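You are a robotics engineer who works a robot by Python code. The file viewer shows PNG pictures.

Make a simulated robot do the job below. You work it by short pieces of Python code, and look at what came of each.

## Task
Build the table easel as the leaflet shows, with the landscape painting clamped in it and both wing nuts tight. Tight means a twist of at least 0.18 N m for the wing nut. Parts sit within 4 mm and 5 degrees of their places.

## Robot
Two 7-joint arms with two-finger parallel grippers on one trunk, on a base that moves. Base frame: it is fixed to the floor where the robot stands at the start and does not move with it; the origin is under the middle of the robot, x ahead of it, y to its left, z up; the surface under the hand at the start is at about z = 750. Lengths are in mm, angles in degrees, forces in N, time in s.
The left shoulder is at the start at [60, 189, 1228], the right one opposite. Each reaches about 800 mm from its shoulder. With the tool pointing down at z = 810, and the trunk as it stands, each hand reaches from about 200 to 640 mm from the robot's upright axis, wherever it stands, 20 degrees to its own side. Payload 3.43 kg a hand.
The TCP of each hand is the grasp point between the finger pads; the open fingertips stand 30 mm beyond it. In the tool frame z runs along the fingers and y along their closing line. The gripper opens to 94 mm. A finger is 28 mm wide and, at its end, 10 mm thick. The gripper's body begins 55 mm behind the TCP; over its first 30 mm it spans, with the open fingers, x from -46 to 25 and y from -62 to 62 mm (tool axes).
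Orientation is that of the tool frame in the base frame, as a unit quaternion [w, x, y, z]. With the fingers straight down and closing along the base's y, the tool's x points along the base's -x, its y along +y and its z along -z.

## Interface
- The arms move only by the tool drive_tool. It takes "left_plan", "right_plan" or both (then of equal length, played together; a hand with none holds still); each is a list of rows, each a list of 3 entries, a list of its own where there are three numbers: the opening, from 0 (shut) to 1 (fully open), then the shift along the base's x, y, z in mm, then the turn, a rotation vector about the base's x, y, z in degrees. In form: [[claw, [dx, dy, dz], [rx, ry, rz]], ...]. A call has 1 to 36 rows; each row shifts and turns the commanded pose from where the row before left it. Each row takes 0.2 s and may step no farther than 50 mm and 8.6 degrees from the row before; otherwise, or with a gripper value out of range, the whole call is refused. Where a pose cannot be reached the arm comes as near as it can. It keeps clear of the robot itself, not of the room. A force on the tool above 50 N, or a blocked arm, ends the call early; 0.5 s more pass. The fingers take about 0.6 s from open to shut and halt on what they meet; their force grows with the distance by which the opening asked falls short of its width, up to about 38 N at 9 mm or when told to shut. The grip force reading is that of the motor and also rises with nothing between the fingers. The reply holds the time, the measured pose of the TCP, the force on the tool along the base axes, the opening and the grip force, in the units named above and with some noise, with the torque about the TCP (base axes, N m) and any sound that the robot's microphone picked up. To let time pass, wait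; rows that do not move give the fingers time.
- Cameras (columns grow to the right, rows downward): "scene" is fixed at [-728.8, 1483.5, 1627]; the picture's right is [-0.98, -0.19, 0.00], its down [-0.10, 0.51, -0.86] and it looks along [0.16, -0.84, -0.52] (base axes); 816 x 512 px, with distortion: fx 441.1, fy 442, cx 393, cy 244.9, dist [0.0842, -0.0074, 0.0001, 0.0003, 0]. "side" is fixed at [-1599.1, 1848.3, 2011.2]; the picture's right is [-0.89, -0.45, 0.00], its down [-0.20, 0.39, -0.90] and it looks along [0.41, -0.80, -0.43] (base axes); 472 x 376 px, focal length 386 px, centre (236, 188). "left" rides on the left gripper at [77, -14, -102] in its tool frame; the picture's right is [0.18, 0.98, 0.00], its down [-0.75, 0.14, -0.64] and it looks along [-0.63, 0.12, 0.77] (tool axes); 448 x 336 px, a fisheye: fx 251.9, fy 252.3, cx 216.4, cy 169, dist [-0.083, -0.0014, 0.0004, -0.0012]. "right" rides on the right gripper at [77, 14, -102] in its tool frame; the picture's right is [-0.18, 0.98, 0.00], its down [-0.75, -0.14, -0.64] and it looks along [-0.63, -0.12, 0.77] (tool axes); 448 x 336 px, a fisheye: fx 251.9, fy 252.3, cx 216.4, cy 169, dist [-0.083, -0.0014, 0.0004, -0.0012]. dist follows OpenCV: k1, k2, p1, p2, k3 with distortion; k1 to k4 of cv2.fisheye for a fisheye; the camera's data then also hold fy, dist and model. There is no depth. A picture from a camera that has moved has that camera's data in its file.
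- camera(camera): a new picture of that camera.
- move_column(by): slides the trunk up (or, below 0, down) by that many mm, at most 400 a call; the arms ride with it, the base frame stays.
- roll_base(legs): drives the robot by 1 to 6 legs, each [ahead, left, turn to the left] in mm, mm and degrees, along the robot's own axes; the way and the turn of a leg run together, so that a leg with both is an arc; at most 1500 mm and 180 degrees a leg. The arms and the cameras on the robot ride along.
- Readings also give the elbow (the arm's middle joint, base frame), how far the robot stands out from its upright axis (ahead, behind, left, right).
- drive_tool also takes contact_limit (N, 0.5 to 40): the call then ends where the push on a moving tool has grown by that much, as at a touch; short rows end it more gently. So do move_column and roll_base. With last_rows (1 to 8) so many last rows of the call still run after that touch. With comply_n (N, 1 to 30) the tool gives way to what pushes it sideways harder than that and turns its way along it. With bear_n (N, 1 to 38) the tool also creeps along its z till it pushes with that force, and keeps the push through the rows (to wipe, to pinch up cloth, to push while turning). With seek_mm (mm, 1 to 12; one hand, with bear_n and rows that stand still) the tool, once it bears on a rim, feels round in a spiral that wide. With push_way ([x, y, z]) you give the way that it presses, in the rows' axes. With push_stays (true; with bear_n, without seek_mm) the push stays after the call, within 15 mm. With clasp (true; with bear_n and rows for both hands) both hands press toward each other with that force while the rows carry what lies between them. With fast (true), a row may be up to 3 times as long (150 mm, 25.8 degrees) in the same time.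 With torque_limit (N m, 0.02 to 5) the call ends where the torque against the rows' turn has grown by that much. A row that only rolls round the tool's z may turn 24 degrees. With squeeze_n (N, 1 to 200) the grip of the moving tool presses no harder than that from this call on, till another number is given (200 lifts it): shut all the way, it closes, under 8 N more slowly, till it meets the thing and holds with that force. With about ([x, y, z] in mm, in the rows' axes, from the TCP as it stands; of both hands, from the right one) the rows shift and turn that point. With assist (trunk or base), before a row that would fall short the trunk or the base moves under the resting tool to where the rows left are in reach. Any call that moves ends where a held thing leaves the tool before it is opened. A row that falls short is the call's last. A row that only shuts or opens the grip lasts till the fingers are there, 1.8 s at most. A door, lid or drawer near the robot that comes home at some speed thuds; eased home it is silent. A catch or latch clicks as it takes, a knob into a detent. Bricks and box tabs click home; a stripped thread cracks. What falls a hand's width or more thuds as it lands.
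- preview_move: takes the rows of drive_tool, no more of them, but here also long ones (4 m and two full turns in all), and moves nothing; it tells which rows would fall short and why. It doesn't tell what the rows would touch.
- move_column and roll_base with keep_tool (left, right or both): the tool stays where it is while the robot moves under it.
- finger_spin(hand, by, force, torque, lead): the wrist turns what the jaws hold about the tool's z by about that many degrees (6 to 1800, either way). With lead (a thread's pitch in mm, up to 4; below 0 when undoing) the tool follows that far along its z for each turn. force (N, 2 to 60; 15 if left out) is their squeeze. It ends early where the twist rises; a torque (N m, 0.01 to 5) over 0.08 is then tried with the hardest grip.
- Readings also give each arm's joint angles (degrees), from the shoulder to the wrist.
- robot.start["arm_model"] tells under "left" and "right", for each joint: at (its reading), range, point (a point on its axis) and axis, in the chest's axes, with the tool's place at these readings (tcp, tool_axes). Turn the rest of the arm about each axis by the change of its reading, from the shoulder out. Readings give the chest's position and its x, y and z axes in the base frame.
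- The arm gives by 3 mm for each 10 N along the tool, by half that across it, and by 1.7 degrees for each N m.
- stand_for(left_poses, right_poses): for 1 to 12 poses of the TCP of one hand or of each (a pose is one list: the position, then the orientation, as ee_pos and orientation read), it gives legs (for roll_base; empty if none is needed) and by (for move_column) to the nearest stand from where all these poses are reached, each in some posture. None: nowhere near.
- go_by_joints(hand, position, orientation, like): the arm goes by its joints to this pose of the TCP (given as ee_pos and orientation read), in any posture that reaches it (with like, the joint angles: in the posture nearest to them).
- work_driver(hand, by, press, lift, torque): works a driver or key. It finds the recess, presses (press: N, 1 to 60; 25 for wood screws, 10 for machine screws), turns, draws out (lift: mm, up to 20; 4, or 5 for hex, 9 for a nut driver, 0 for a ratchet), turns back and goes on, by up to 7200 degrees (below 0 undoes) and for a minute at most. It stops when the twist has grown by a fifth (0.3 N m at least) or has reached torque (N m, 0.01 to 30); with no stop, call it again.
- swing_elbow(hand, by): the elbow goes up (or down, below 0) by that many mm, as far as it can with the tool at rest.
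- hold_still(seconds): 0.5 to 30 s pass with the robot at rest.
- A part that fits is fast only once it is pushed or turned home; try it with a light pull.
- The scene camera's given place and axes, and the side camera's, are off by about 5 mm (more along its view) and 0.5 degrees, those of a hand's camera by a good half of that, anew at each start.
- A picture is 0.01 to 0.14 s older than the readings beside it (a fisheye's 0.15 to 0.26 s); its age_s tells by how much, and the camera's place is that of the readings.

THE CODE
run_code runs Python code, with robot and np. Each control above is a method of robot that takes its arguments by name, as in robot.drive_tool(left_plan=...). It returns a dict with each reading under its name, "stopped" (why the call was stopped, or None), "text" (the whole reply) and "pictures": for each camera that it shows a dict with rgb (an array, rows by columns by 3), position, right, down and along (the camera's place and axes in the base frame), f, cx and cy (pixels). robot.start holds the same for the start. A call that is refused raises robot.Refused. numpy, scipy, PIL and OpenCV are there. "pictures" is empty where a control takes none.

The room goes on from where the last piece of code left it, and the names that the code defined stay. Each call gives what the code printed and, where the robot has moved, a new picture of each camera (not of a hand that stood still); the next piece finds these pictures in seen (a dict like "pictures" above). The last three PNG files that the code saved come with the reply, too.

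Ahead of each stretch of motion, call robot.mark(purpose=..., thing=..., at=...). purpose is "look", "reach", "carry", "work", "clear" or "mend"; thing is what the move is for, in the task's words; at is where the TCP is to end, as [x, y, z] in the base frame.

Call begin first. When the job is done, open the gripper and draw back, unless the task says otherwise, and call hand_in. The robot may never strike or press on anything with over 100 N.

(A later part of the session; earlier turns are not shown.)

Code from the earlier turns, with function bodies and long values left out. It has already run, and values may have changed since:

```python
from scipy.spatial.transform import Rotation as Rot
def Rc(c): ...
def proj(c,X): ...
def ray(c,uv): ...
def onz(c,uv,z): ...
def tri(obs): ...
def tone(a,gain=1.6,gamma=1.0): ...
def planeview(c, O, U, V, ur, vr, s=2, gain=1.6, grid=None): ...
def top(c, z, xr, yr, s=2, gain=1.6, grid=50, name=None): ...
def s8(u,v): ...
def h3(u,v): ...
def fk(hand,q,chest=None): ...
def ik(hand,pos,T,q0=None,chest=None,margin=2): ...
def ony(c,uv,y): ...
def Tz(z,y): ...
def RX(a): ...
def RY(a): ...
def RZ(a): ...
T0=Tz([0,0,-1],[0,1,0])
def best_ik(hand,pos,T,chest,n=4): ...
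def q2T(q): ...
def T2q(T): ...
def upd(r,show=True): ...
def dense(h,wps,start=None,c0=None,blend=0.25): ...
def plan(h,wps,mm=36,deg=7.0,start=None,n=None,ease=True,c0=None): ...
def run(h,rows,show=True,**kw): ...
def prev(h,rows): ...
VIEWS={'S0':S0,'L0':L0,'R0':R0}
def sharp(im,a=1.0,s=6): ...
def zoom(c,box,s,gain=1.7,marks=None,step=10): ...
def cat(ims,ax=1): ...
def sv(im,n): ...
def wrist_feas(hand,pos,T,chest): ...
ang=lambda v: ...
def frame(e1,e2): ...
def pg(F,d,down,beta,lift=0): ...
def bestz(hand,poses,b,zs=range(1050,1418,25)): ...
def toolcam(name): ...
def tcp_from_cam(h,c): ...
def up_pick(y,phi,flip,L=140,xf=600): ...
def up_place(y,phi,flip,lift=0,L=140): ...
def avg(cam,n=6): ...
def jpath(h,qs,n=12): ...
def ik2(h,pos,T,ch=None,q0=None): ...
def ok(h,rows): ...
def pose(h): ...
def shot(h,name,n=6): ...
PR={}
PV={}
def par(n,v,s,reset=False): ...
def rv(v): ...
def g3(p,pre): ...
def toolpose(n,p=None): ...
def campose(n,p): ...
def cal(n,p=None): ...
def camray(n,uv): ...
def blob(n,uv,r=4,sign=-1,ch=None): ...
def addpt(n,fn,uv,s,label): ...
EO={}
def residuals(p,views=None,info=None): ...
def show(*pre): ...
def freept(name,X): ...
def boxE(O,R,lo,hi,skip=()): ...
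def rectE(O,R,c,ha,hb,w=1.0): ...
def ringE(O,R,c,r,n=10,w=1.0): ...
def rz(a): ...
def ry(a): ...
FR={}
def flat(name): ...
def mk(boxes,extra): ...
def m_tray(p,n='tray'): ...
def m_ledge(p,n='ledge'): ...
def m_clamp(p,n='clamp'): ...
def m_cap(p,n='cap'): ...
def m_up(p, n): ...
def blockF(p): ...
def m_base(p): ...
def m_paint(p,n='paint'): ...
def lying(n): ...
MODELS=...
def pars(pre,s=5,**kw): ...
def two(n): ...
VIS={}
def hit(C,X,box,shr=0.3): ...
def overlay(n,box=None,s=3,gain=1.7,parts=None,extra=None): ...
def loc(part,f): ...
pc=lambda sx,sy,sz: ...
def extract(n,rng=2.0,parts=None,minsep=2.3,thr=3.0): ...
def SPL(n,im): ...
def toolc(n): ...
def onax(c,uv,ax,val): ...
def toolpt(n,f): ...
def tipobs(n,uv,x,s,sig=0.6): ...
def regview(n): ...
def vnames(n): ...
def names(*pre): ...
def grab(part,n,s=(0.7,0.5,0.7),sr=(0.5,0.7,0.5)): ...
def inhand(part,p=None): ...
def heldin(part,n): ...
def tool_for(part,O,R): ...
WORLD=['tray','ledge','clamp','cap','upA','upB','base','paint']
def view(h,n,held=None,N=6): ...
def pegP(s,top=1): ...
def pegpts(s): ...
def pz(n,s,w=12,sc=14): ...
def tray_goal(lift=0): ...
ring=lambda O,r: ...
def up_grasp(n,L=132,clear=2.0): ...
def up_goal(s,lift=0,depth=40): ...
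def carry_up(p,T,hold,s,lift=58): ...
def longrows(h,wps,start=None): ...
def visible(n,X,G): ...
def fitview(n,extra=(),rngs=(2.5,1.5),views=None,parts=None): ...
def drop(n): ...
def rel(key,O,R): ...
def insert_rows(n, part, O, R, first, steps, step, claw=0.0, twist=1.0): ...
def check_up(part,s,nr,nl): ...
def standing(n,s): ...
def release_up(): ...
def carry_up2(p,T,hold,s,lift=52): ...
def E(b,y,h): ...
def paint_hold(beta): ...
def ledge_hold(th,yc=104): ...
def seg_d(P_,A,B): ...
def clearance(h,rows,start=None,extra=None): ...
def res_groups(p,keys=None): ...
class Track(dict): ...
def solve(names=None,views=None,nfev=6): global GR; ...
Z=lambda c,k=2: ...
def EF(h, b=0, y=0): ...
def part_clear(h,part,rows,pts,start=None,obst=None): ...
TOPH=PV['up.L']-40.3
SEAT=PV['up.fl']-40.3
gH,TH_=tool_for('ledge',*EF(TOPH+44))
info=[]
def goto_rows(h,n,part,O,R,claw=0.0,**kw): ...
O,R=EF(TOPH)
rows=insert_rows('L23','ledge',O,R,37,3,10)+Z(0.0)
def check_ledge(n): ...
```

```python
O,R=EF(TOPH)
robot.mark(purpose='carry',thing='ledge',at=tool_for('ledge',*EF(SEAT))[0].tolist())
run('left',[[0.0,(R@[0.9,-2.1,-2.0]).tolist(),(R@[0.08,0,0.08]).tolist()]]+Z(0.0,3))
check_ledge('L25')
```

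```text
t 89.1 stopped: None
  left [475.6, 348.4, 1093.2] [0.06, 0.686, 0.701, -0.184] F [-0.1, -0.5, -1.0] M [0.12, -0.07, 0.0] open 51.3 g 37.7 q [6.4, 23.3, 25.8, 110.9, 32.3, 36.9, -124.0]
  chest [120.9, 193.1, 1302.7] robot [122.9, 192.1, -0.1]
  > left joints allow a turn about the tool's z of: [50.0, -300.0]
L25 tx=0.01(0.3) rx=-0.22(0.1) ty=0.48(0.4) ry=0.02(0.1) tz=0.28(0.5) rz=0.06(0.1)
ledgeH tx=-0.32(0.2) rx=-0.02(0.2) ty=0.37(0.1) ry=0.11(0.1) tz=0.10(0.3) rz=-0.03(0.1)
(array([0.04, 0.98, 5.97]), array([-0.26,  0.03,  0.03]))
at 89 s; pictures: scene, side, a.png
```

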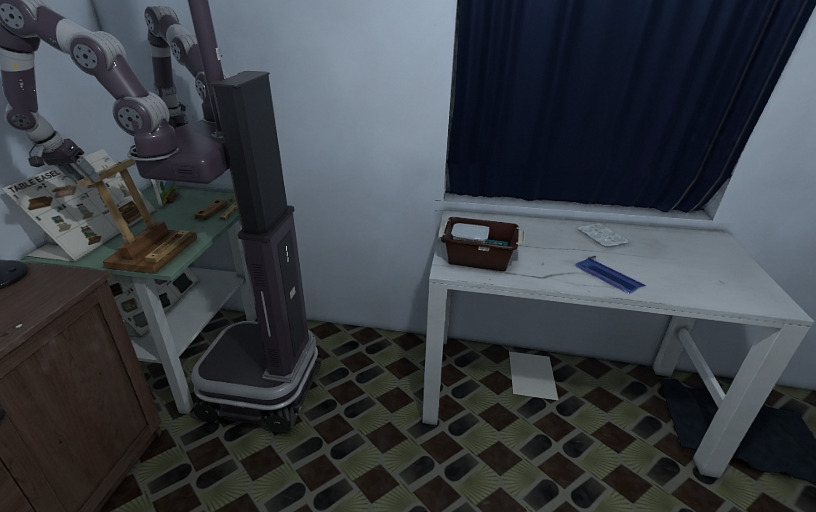

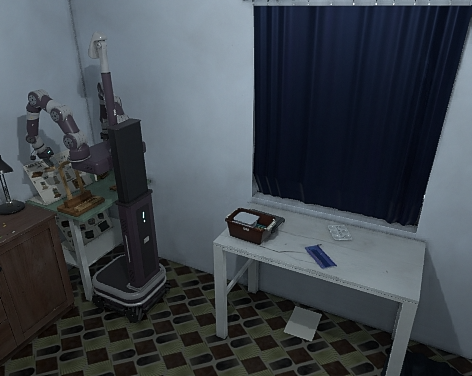

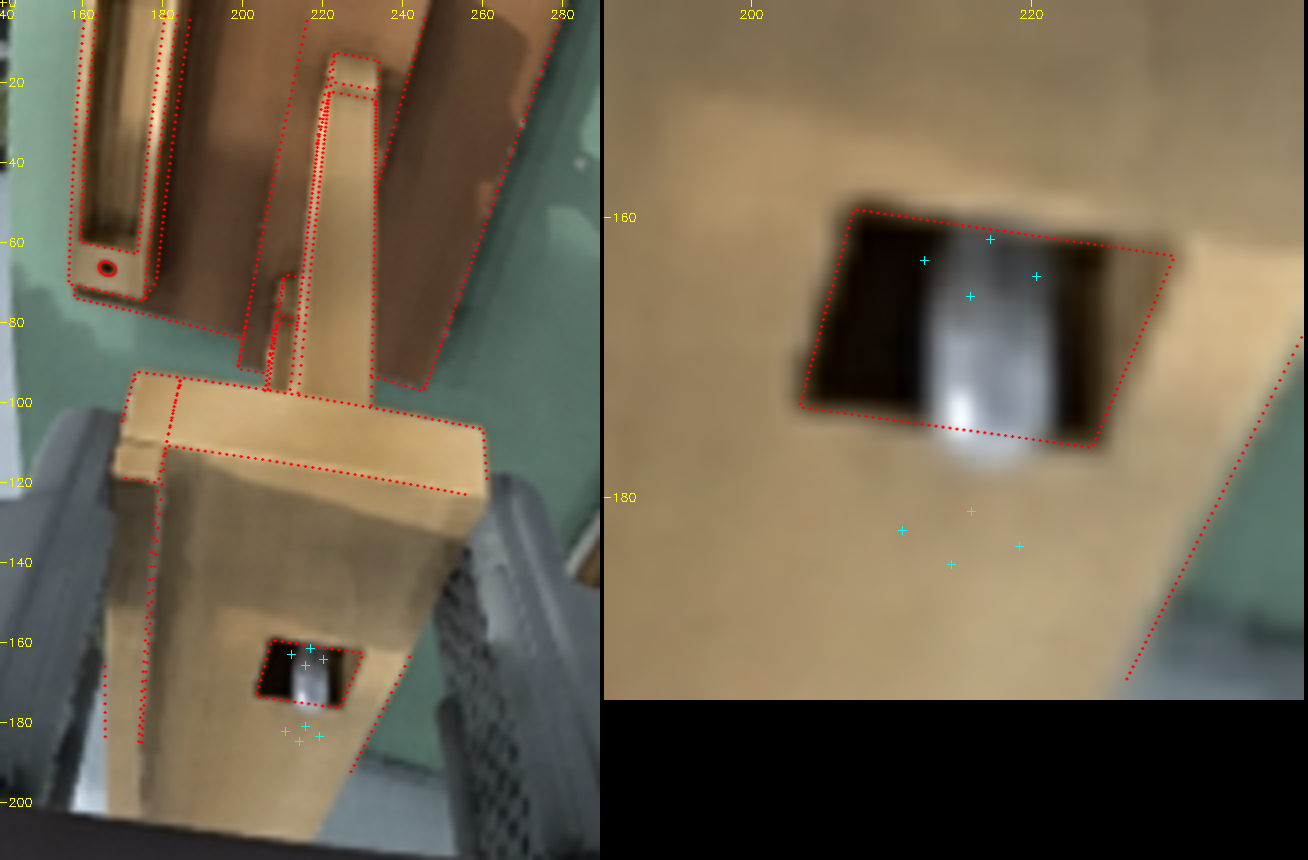

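```python
O,R=EF(TOPH)
robot.mark(purpose='carry',thing='ledge',at=tool_for('ledge',*EF(SEAT))[0].tolist())
rows=[[0.0,(R@[0.55,-0.7,-1.5]).tolist(),(R@[0.1,0,0]).tolist()]]+[[0.0,(R@[0,0,-1.6]).tolist(),[0,0,0]]]*7+[[0.0,(R@[0,0,-3]).tolist(),[0,0,0]]]*3+Z(0.0)
run('left',rows,contact_limit=2.5)
check_ledge('L26')
```

```text
t 91.9 stopped: None
  left [473.6, 348.4, 1070.3] [0.06, 0.687, 0.7, -0.185] F [-0.6, -0.8, -0.8] M [0.13, 0.02, 0.0] open 51.3 g 37.5 q [6.3, 25.9, 28.2, 109.5, 35.1, 34.0, -127.3]
  chest [120.9, 193.1, 1302.7] robot [122.9, 192.1, -0.1]
  > left joints allow a turn about the tool's z of: [50.0, -300.0]
L26 tx=0.36(0.2) rx=-0.02(0.1) ty=-0.70(0.4) ry=-0.08(0.1) tz=0.02(0.3) rz=0.07(0.1)
ledgeH tx=-0.33(0.2) rx=0.04(0.2) ty=0.38(0.1) ry=0.14(0.1) tz=0.21(0.3) rz=-0.03(0.2)
(array([  1.31,  -0.73, -15.95]), array([-0.17,  0.13, -0.07]))
at 92 s; pictures: scene, left, side, a.png
```

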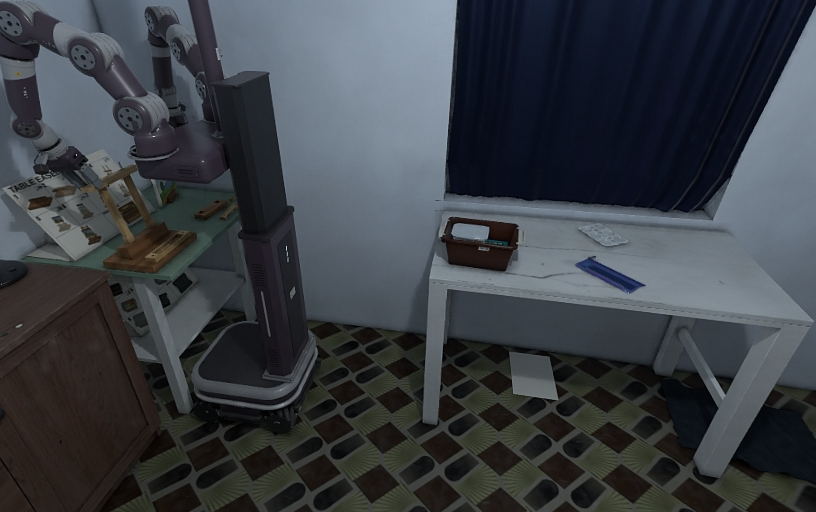

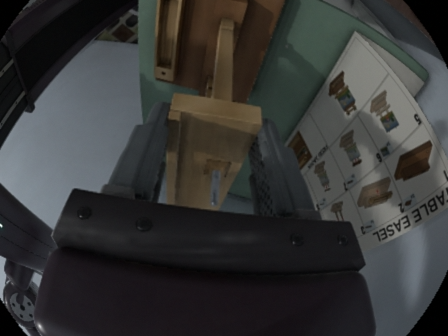

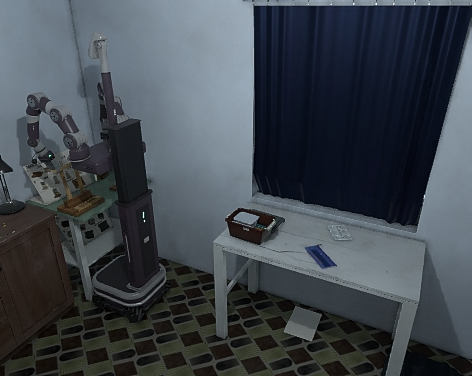

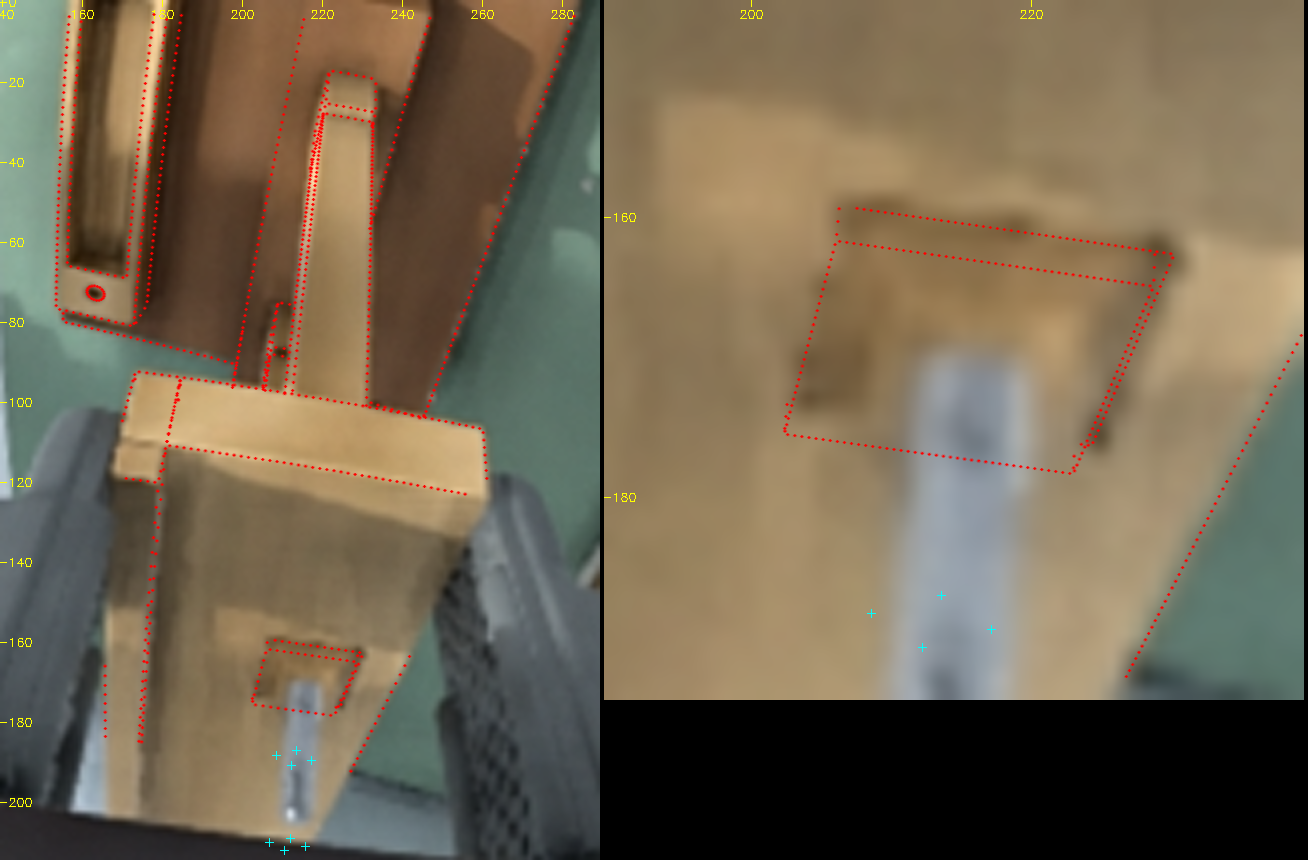

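```python
O,R=EF(TOPH); e,_=rel('ledge@L26',O,R); dist=TOPH-SEAT+e[2]; print(dist)
v=R@np.array([-1.1,0.3,-dist]); v*=(dist+3)/dist
rows=[[0.0,(v/30).tolist(),[0,0,0]]]*30
if ok('left',rows):
    robot.mark(purpose='carry',thing='ledge',at=tool_for('ledge',*EF(SEAT))[0].tolist())
    run('left',rows,contact_limit=5,comply_n=2.5)
    upd(robot.hold_still(seconds=0.5),['left'])
    view('left','L27','ledge',N=8)
    for rng in(3,2,1.5):
        extract('L27',rng); solve(names('L27','ledgeH'),['L27'])
    show('L27','ledgeH'); print(rel('ledge@L27',*EF(SEAT)))
    sv(overlay('L27',(0,0,448,230),gain=2.0),'a.png')
    S5=shot('scene','S5',8); VIS['S5']=WORLD+['ledge@L27']; sv(overlay('S5',(70,150,200,280),7),'b.png')
```

```text
183.15064910948337
preview 30 rows: every row is in reach
t 100.1 stopped: stopped in row 30 (left hand): the force on the tool changed by as much as was asked; the commanded pose now lies on the row's line, as far along as the tool got
  left [439.5, 347.5, 891.3] [0.059, 0.686, 0.701, -0.184] F [0.7, 1.2, -0.1] M [0.09, 0.0, 0.03] open 51.3 g 38.3 q [6.8, 46.9, 51.9, 82.7, 60.3, 21.5, -156.1]
  chest [121.1, 193.3, 1302.7] robot [122.9, 192.1, -0.1]
  > left joints allow a turn about the tool's z of: [40.0, -350.0]
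  > stopped in row 30 (left hand): the force on the tool changed by as much as was asked; the commanded pose now lies on the row's line, as far along as the tool got
t 100.6 stopped: None
  left [439.5, 347.5, 891.3] [0.06, 0.686, 0.702, -0.184] F [0.2, 1.7, -0.3] M [0.12, -0.03, 0.01] open 51.3 g 38.4 q [6.8, 46.9, 51.9, 82.6, 60.4, 21.5, -156.1]
  chest [121.0, 193.4, 1302.7] robot [122.9, 192.1, -0.1]
L27 tx=0.23(0.1) rx=0.01(0.1) ty=-0.23(0.2) ry=-0.11(0.1) tz=-0.83(0.2) rz=0.14(0.1)
ledgeH tx=-0.33(0.2) rx=-0.03(0.3) ty=0.47(0.1) ry=0.00(0.1) tz=0.16(0.3) rz=0.03(0.2)
(array([ 0.08, -1.62,  0.16]), array([-0.24, -0.13,  0.05]))
at 101 s; pictures: scene, left, side, a.png, b.png
```

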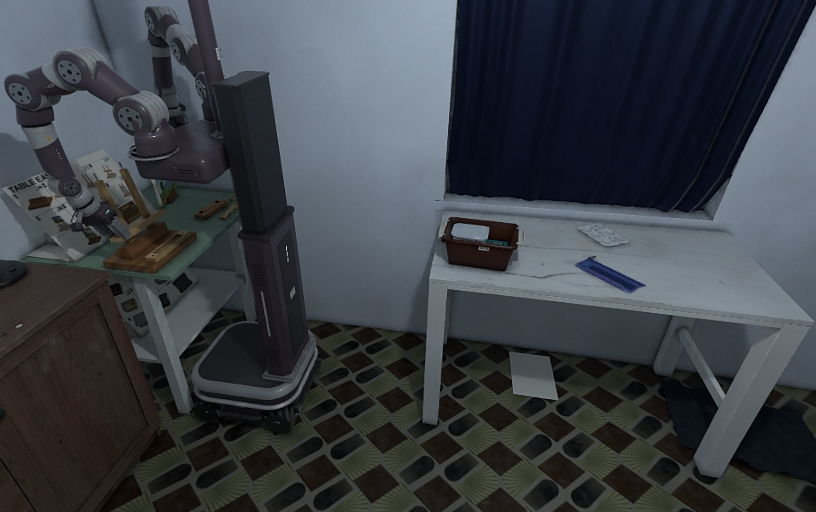

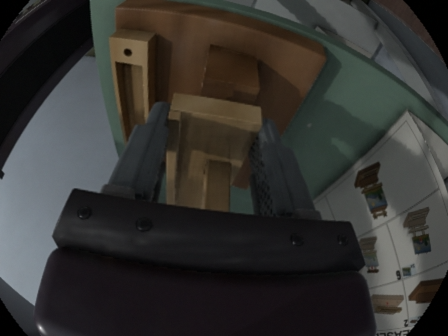

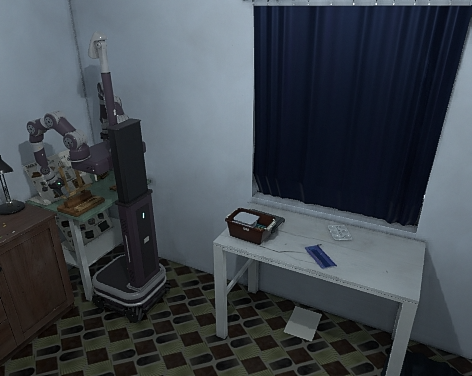

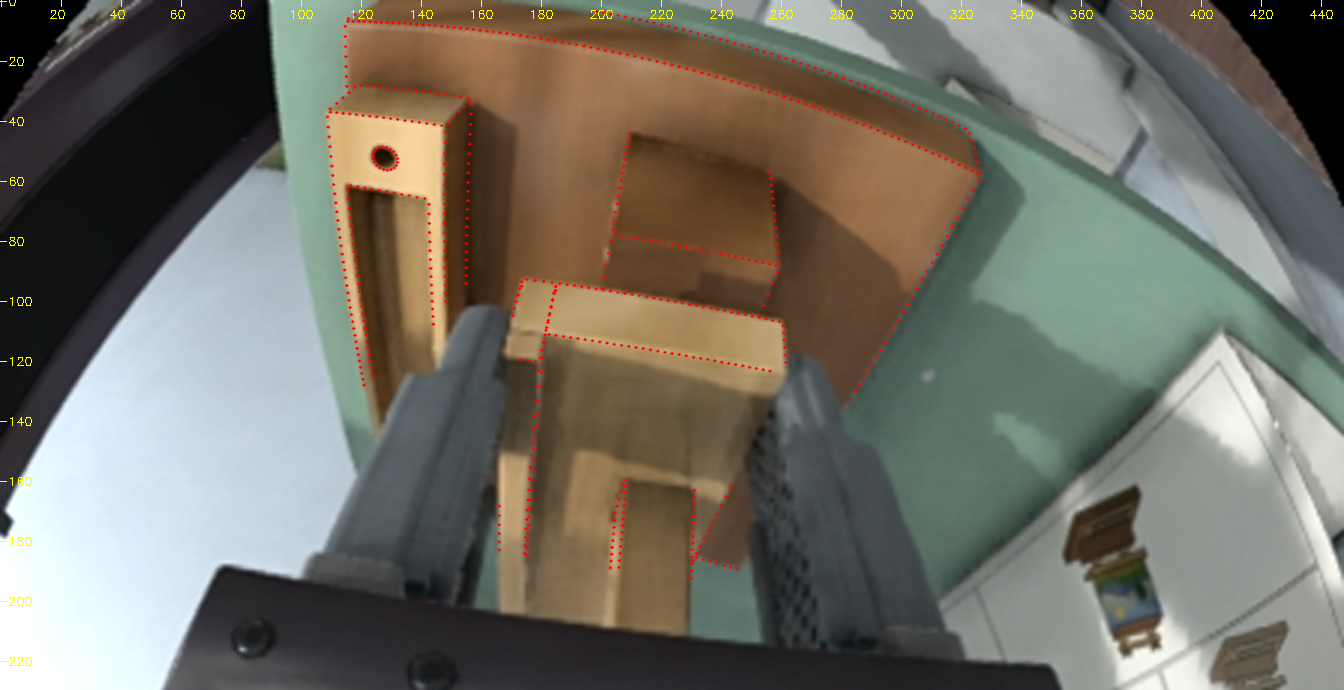

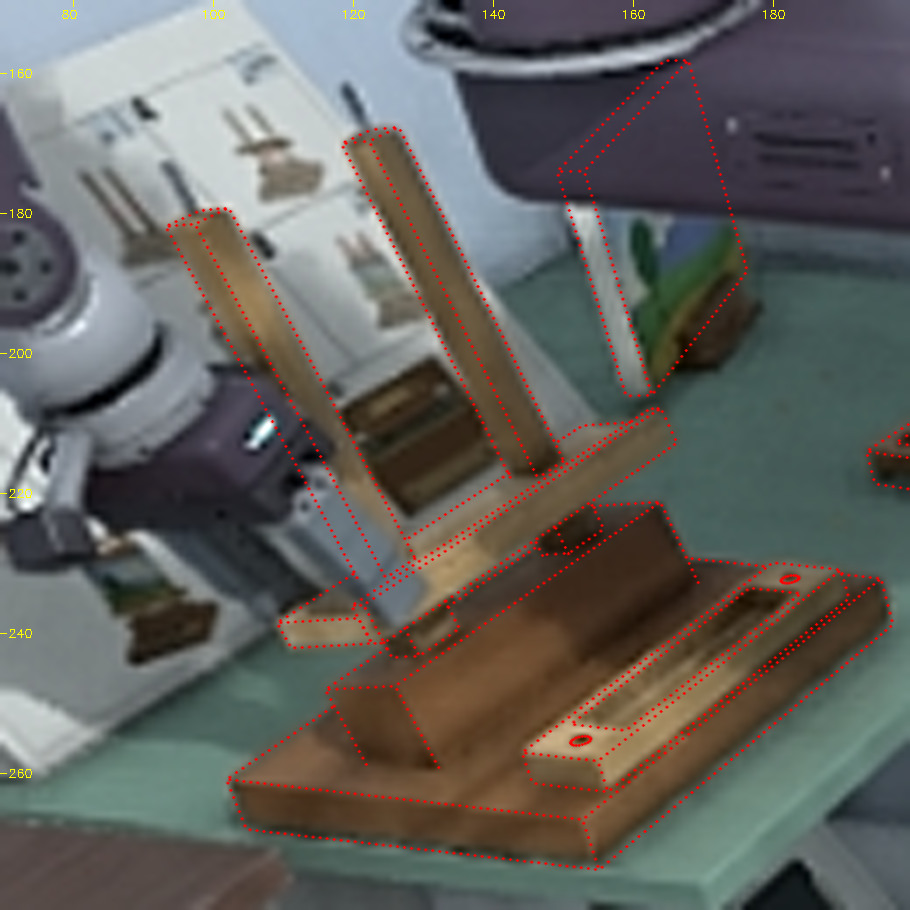

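```python
pars('LS',s=0.6,h=SEAT,b=0,y=0,rx=0,ry=0,rz=0)
def onup(n):
    def fr(p):
        O,R=blockF(p); R2=R@rv(np.array([0,(p['UL.ry']+p['UR.ry'])/2,0]))
        return O+R2@np.array([p[n+'.b'],p[n+'.y'],p[n+'.h']]),R2@rv(g3(p,n+'.r'))
    return fr
FR['LS']=onup('LS'); MODELS['LS']=lambda p:m_ledge(p,'LS'); WORLD.append('LS'); PR['LS.h']=(SEAT,1.5)
t,T=pose('left'); PK=np.array([400,440,1000.]); TPK=RX(-14)@RZ(-90)@T0
rows=[[0.70,[0,0,0],[0,0,0]]]+plan('left',[(t-T[:,2]*32+[0,4,0],T,0.72),(PK,TPK,0.9)],start=(t,T),c0=0.7,mm=30)+Z(0.9)
print(clearance('left',rows,(t,T)))
if ok('left',rows):
    robot.mark(purpose='clear',thing='ledge',at=PK.tolist())
    run('left',rows)
    view('left','L28',N=8); fitview('L28',('LS',)); show('L28','LS'); sv(overlay('L28',(100,0,380,220),4),'a.png')
```

```text
[(24, 10), (30, 16), (42, 27), (55, 38), (71, 54), (92, 73), (117, 95), (130, 104), (130, 104), (130, 104)]
preview 10 rows: every row is in reach
t 103.2 stopped: None
  left [401.6, 440.6, 999.2] [0.086, 0.701, 0.703, -0.087] F [0.1, -0.1, 0.1] M [0.01, 0.01, 0.03] open 84.3 g 0.1 q [26.1, 4.9, 70.4, 97.3, 43.3, 18.5, -158.5]
  chest [120.6, 193.6, 1297.6] robot [122.9, 192.1, -0.1]
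  > left joints allow a turn about the tool's z of: [30.0, -360.0]
L28 tx=-0.33(0.3) rx=-0.06(0.1) ty=-0.63(0.3) ry=-0.07(0.1) tz=0.16(0.4) rz=-0.01(0.1)
LS h=28.12(0.5) b=-0.31(0.4) y=-0.07(0.5) rx=0.08(0.2) ry=-0.48(0.5) rz=-0.09(0.2)
at 103 s; pictures: scene, left, side, a.png
```

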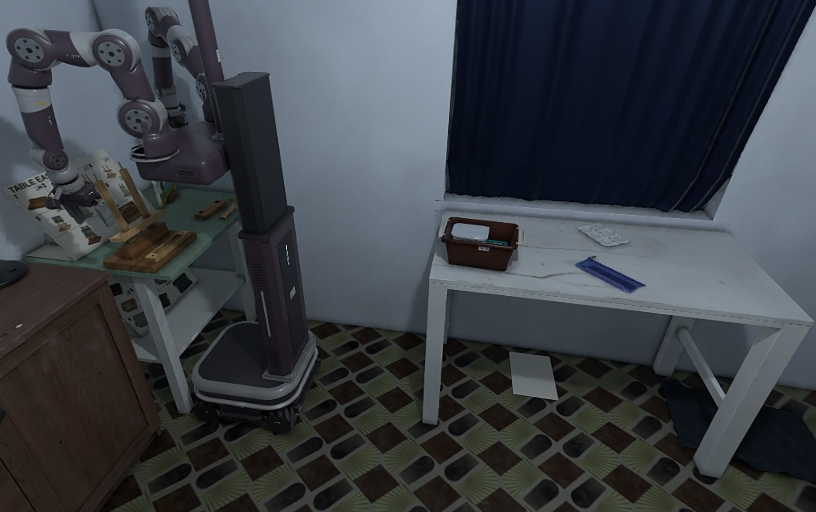

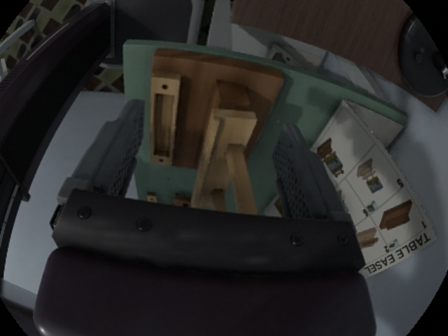

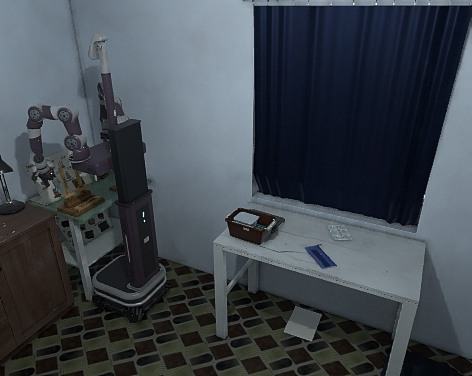

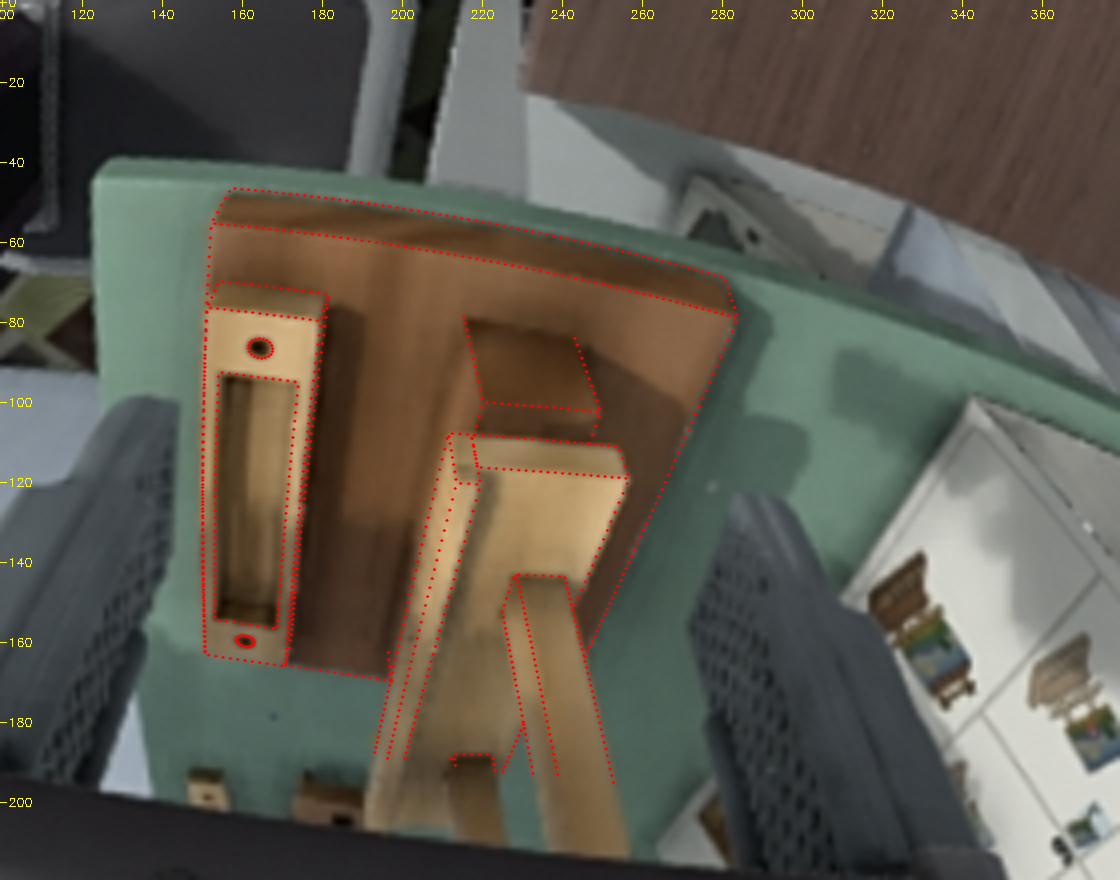

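```python
view('right','R23'); fitview('R23'); solve(names('R23','R21','R22','paint'),['R23','R21','R22','R1','L0','L1','L17','S0','R18','R9','R15']); show('paint','R23')
Op,Rp=FR['paint'](PV); Rp=rz(PV['paint.yaw']); gP=Op+Rp@[0,0,PV['paint.H']+8]; TP_=Rp@RZ(90)@T0; print(gP)
t,T=toolpose('R23')
rows=plan('right',[(gP+[-22,0,75],TP_,0.45),(gP+[0,0,40],TP_,0.45)],start=(t,T),mm=32)+Z(0.45)
hold=(TP_.T@(Op-gP),TP_.T@Rp)
def pgoal(h,b,y=0):
    O,R=EF(h,b,y); T=R@hold[1].T; return O-T@hold[0],T
PH=PV['LS.h']+PV['ledge.H']
full=[(gP+[-22,0,75],TP_),(gP+[0,0,40],TP_),(gP,TP_),(gP+[0,0,45],TP_),([520,-130,1030],RZ(100)@T0),([425,60,1060],RY(6)@RZ(92)@T0),pgoal(PH+30,-42,-20),pgoal(PH+12,-19.5),pgoal(PH,-15.8)]
print([p.round() for p,T in full[-3:]])
if ok('right',longrows('right',full)) and ok('right',rows):
    robot.mark(purpose='reach',thing='landscape painting',at=gP.tolist())
    run('right',rows)
    view('right','R24',N=8); fitview('R24'); sv(overlay('R24',(0,0,448,230),gain=2),'a.png')
```

```text
paint x=649.54(0.2) y=-193.28(0.2) z=757.77(0.3) yaw=17.42(0.1) lean=-0.10(0.1) roll=-0.15(0.1) T=14.96(0.2) W=198.21(0.4) H=149.67(0.3)
R23 tx=0.82(0.4) rx=0.06(0.1) ty=0.06(0.4) ry=-0.06(0.1) tz=1.03(0.3) rz=0.04(0.1)
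[ 649.5401978  -193.27922593  915.43459635]
[array([ 435.,  227., 1058.]), array([ 455.,  246., 1036.]), array([ 456.,  246., 1024.])]
preview 9 rows: every row is in reach
preview 9 rows: every row is in reach
t 105.1 stopped: None
  right [651.0, -191.9, 956.5] [0.002, 0.805, -0.594, 0.0] F [-0.1, 0.6, 0.1] M [-0.04, 0.0, -0.01] open 42.5 g 0.1 q [22.6, 76.8, -6.7, 72.0, -0.4, 37.8, -129.6]
  chest [122.0, 193.5, 1297.7] robot [122.9, 192.1, -0.1]
  > right joints allow a turn about the tool's z of: [300.0, -40.0]
at 105 s; pictures: scene, right, side, a.png
```

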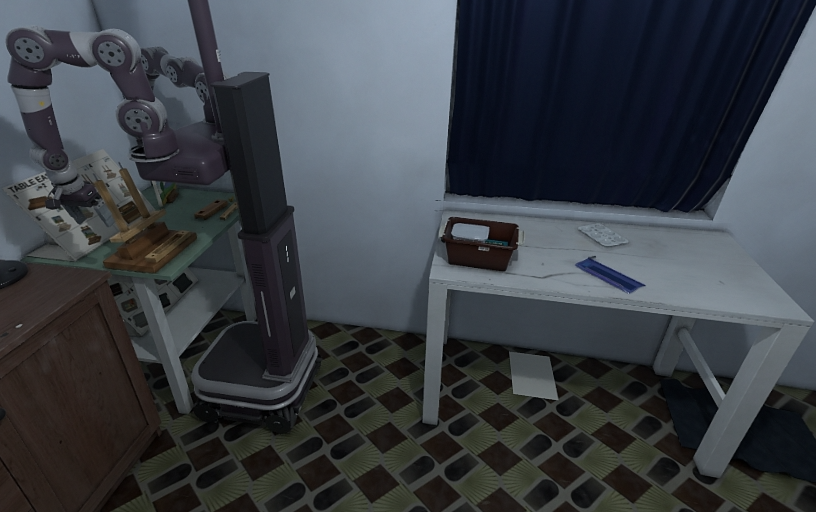

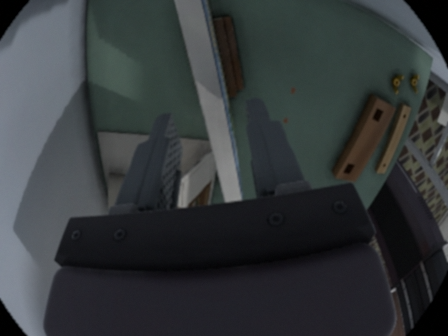

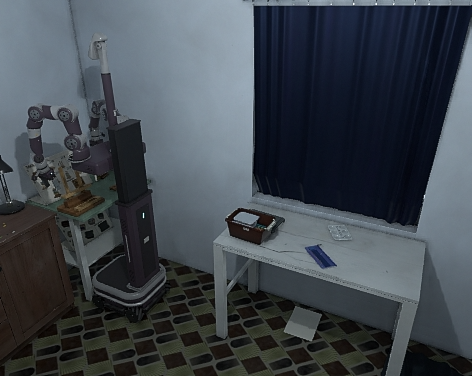

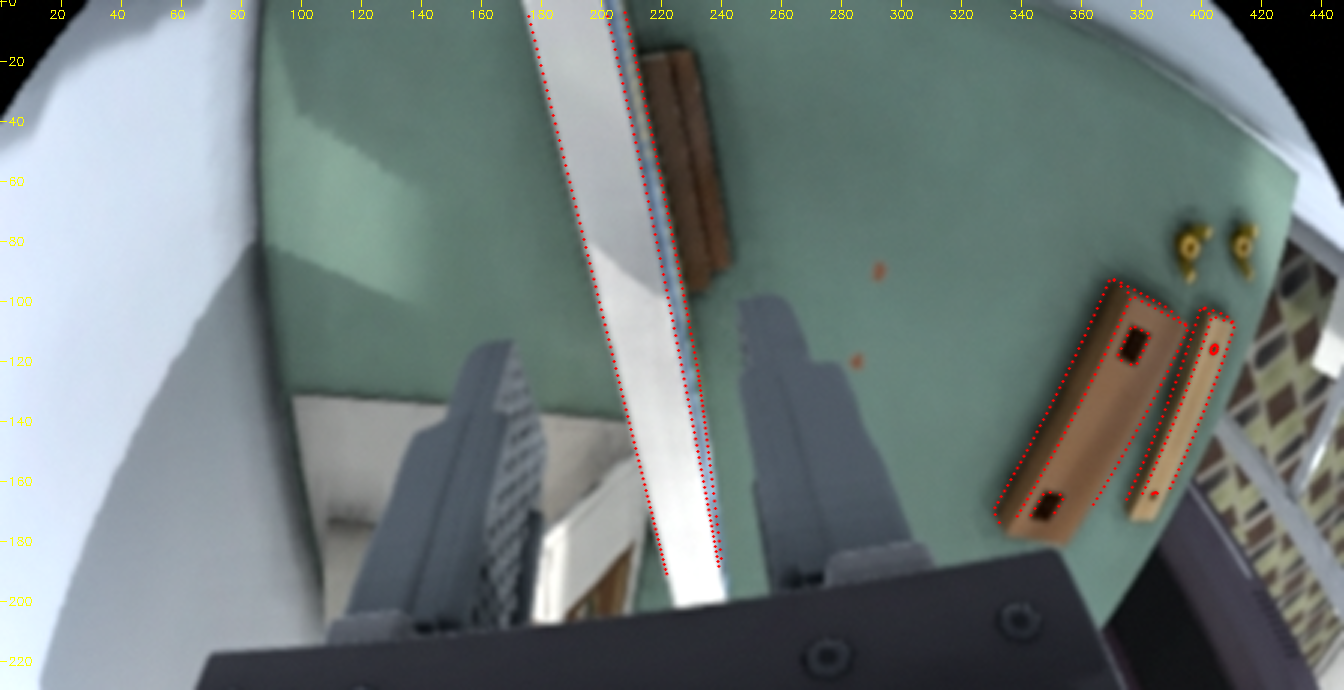

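```python
t,T=toolpose('R24'); print((t-gP).round(2),Rot.from_matrix(T@TP_.T).as_rotvec(degrees=True).round(2))
rows=plan('right',[(gP,TP_,0.30)],start=(t,T),mm=18)+[[0.28,[0,0,0],[0,0,0]],[0.0,[0,0,0],[0,0,0]]]+Z(0.0)
if ok('right',rows):
    robot.mark(purpose='reach',thing='landscape painting',at=gP.tolist())
    run('right',rows,squeeze_n=16)
    view('right','R25',N=8); fitview('R25',parts=['clamp','cap']); t,T=toolpose('R25'); print((t-gP).round(2),Rot.from_matrix(T@TP_.T).as_rotvec(degrees=True).round(2))
    grab('paint','R25',s=(0.4,1.0,0.4),sr=(0.4,0.2,0.4)); WORLD.remove('paint'); VIS['R25']=WORLD+[heldin('paint','R25')]
    fitview('R25',('paintH',)); show('R25','paintH'); print(inhand('paint'))
    sv(overlay('R25',(0,0,448,230),gain=2),'a.png')
```

```text
[ 0.48  0.55 41.3 ] [-0.02  0.17 -0.31]
preview 8 rows: every row is in reach
t 107.7 stopped: None
  right [649.3, -193.0, 913.3] [-0.001, 0.808, -0.59, 0.0] F [0.0, 0.8, -0.1] M [0.06, -0.03, 0.0] open 15.6 g 14.9 q [23.0, 83.2, -5.8, 66.4, 0.2, 36.0, -130.8]
  chest [122.1, 193.6, 1297.7] robot [122.9, 192.1, -0.1]
  > right joints allow a turn about the tool's z of: [300.0, -40.0]
[-0.96  0.53 -3.81] [ 0.16 -0.15  0.29]
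in hand [  1.09  -0.23 153.86]
R25 tx=0.16(0.5) rx=-0.04(0.1) ty=0.09(0.5) ry=-0.11(0.1) tz=-0.25(0.5) rz=-0.03(0.1)
paintH tx=0.00(0.4) rx=-0.12(0.1) ty=0.37(0.2) ry=-0.02(0.2) tz=0.13(0.4) rz=-0.23(0.2)
(array([  1.03860999,   0.40181067, 153.98878326]), array([[ 9.65465788e-04, -9.99991150e-01, -4.09493210e-03],
       [-9.99992562e-01, -9.50160151e-04, -3.73800215e-03],
       [ 3.73407823e-03,  4.09851056e-03, -9.99984629e-01]]))
at 108 s; pictures: scene, right, side, a.png
```

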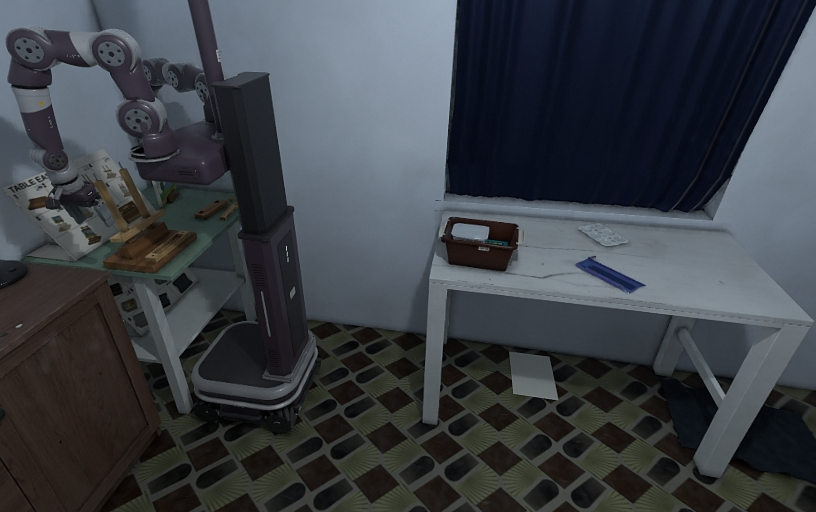

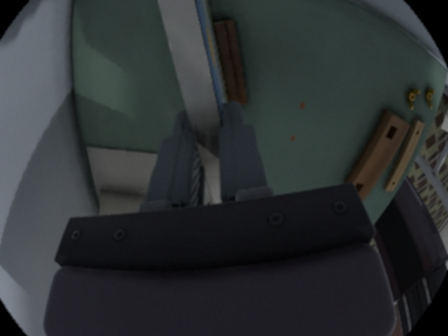

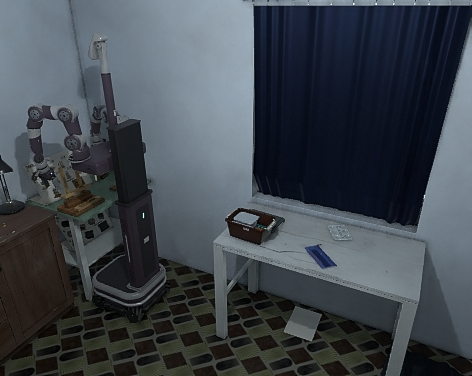

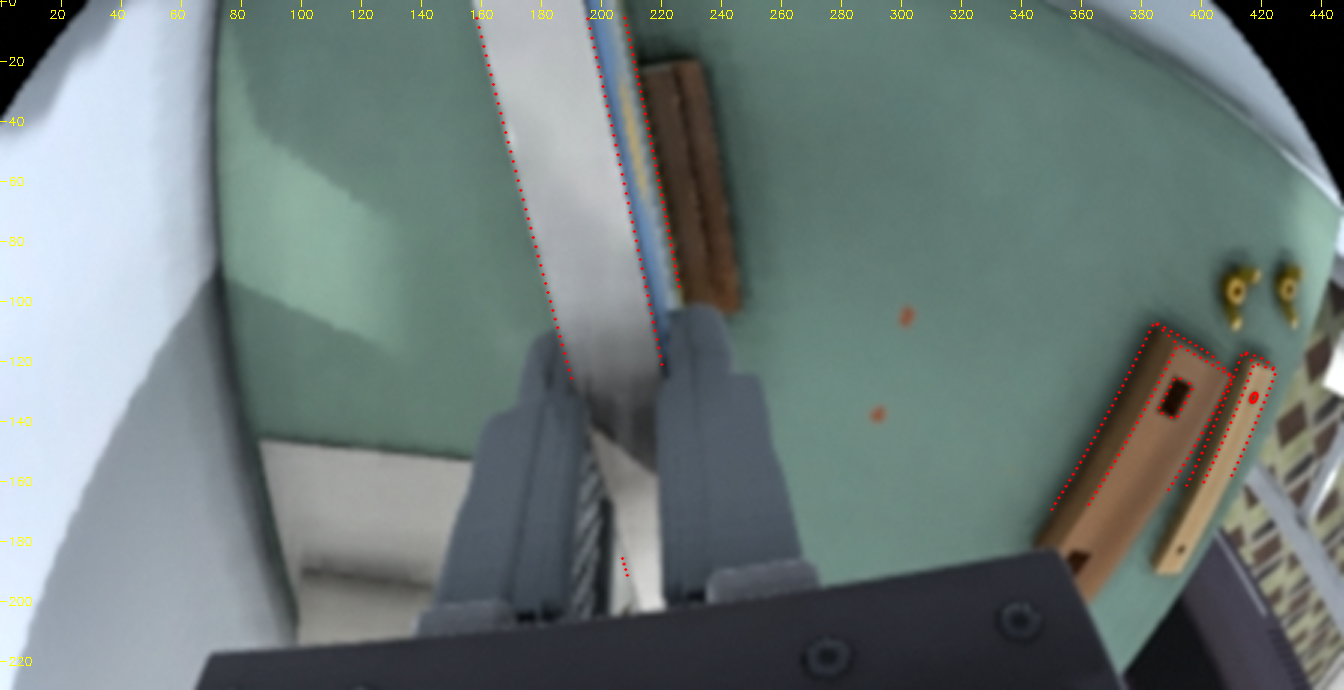

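```python
PV['paint.T']=15.8; PR['paint.T']=(15.9,0.1)
pg_=lambda h,b,y=0: tool_for('paint',*EF(h,b,y))
t,T=toolpose('R25')
wps=[(t+[0,0,22],T),(t+[-2,0,52],T),([525,-135,1035],RZ(100)@T0),([428,40,1066],RY(6)@RZ(92)@T0),pg_(PH+32,-40,-35),pg_(PH+14,-20)]
rows=plan('right',wps,start=(t,T),mm=32)+Z(0.0)
def boxdist(X,box):
    O,R,lo,hi=box; x=(X-O)@R; return np.linalg.norm(np.maximum(np.maximum(np.array(lo)-x,x-np.array(hi)),0),axis=1).min()
def held_clear(part,rows,pts,start,parts):
    p,T=start; o,Rh=inhand(part); out=[]; B=[b for k in parts for b in MODELS[k](PV)['boxes']]
    for r in rows:
        p=p+r[1]; T=rv(np.array(r[2]))@T; X=(pts@Rh.T+o)@T.T+p; out.append(int(min(boxdist(X,b) for b in B)))
    return out
ppts=np.array([[x,y,z] for x in(-8,8) for y in np.linspace(-99,99,23) for z in np.linspace(0,150,11)])
hc=held_clear('paint',rows,ppts,(t,T),WORLD); print(hc); cl=clearance('right',rows,(t,T)); print(cl)
if min(hc[:-5])>8 and ok('right',rows):
    robot.mark(purpose='carry',thing='landscape painting',at=pg_(PH,-16.4)[0].tolist())
    run('right',rows)
    view('right','R26','paint',N=8); view('left','L29',N=8); VIS['L29'].append('paint@R26')
    for rng in(3,2,1.5):
        extract('R26',rng); extract('L29',rng); solve(names('R26','L29','paintH'),['R26','L29'])
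    show('R26','L29','paintH'); print(rel('paint@R26',*EF(PH)))
    sv(overlay('R26',(0,0,448,230),gain=2),'a.png'); sv(overlay('L29',(140,60,320,220),6),'b.png')
```

```text
[194, 196, 193, 178, 159, 143, 134, 130, 130, 110, 81, 55, 36, 33, 28, 27, 26, 25, 23, 11, 3, 3, 3]
[(315, 360), (327, 358), (336, 352), (331, 335), (312, 313), (292, 291), (275, 270), (257, 249), (236, 225), (213, 198), (190, 171), (167, 144), (144, 117), (122, 91), (100, 65), (80, 43), (65, 25), (55, 14), (52, 11), (45, 13), (42, 3), (42, 3), (42, 3)]
preview 23 rows: every row is in reach
t 112.5 stopped: None
  right [454.3, 246.1, 1035.5] [-0.058, -0.703, 0.706, 0.061] F [0.8, -0.9, -0.9] M [-0.02, -0.04, -0.01] open 15.6 g 14.5 q [-37.8, 45.9, 6.3, 106.5, 12.4, 29.4, -63.1]
  chest [120.0, 194.2, 1298.6] robot [122.9, 192.1, -0.1]
  > right joints allow a turn about the tool's z of: [230.0, -110.0]
R26 tx=0.69(0.1) rx=-0.29(0.1) ty=0.31(0.1) ry=-0.03(0.0) tz=0.36(0.3) rz=0.04(0.1)
L29 tx=0.56(0.3) rx=0.09(0.1) ty=0.54(0.3) ry=-0.14(0.1) tz=-0.22(0.4) rz=0.14(0.1)
paintH tx=-0.35(0.3) rx=-0.12(0.1) ty=0.00(0.1) ry=-0.17(0.2) tz=0.86(0.3) rz=0.01(0.1)
(array([-19.03,  -0.6 ,  14.28]), array([-0.31, -0.01, -0.19]))
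at 113 s; pictures: scene, right, side, a.png, b.png
```

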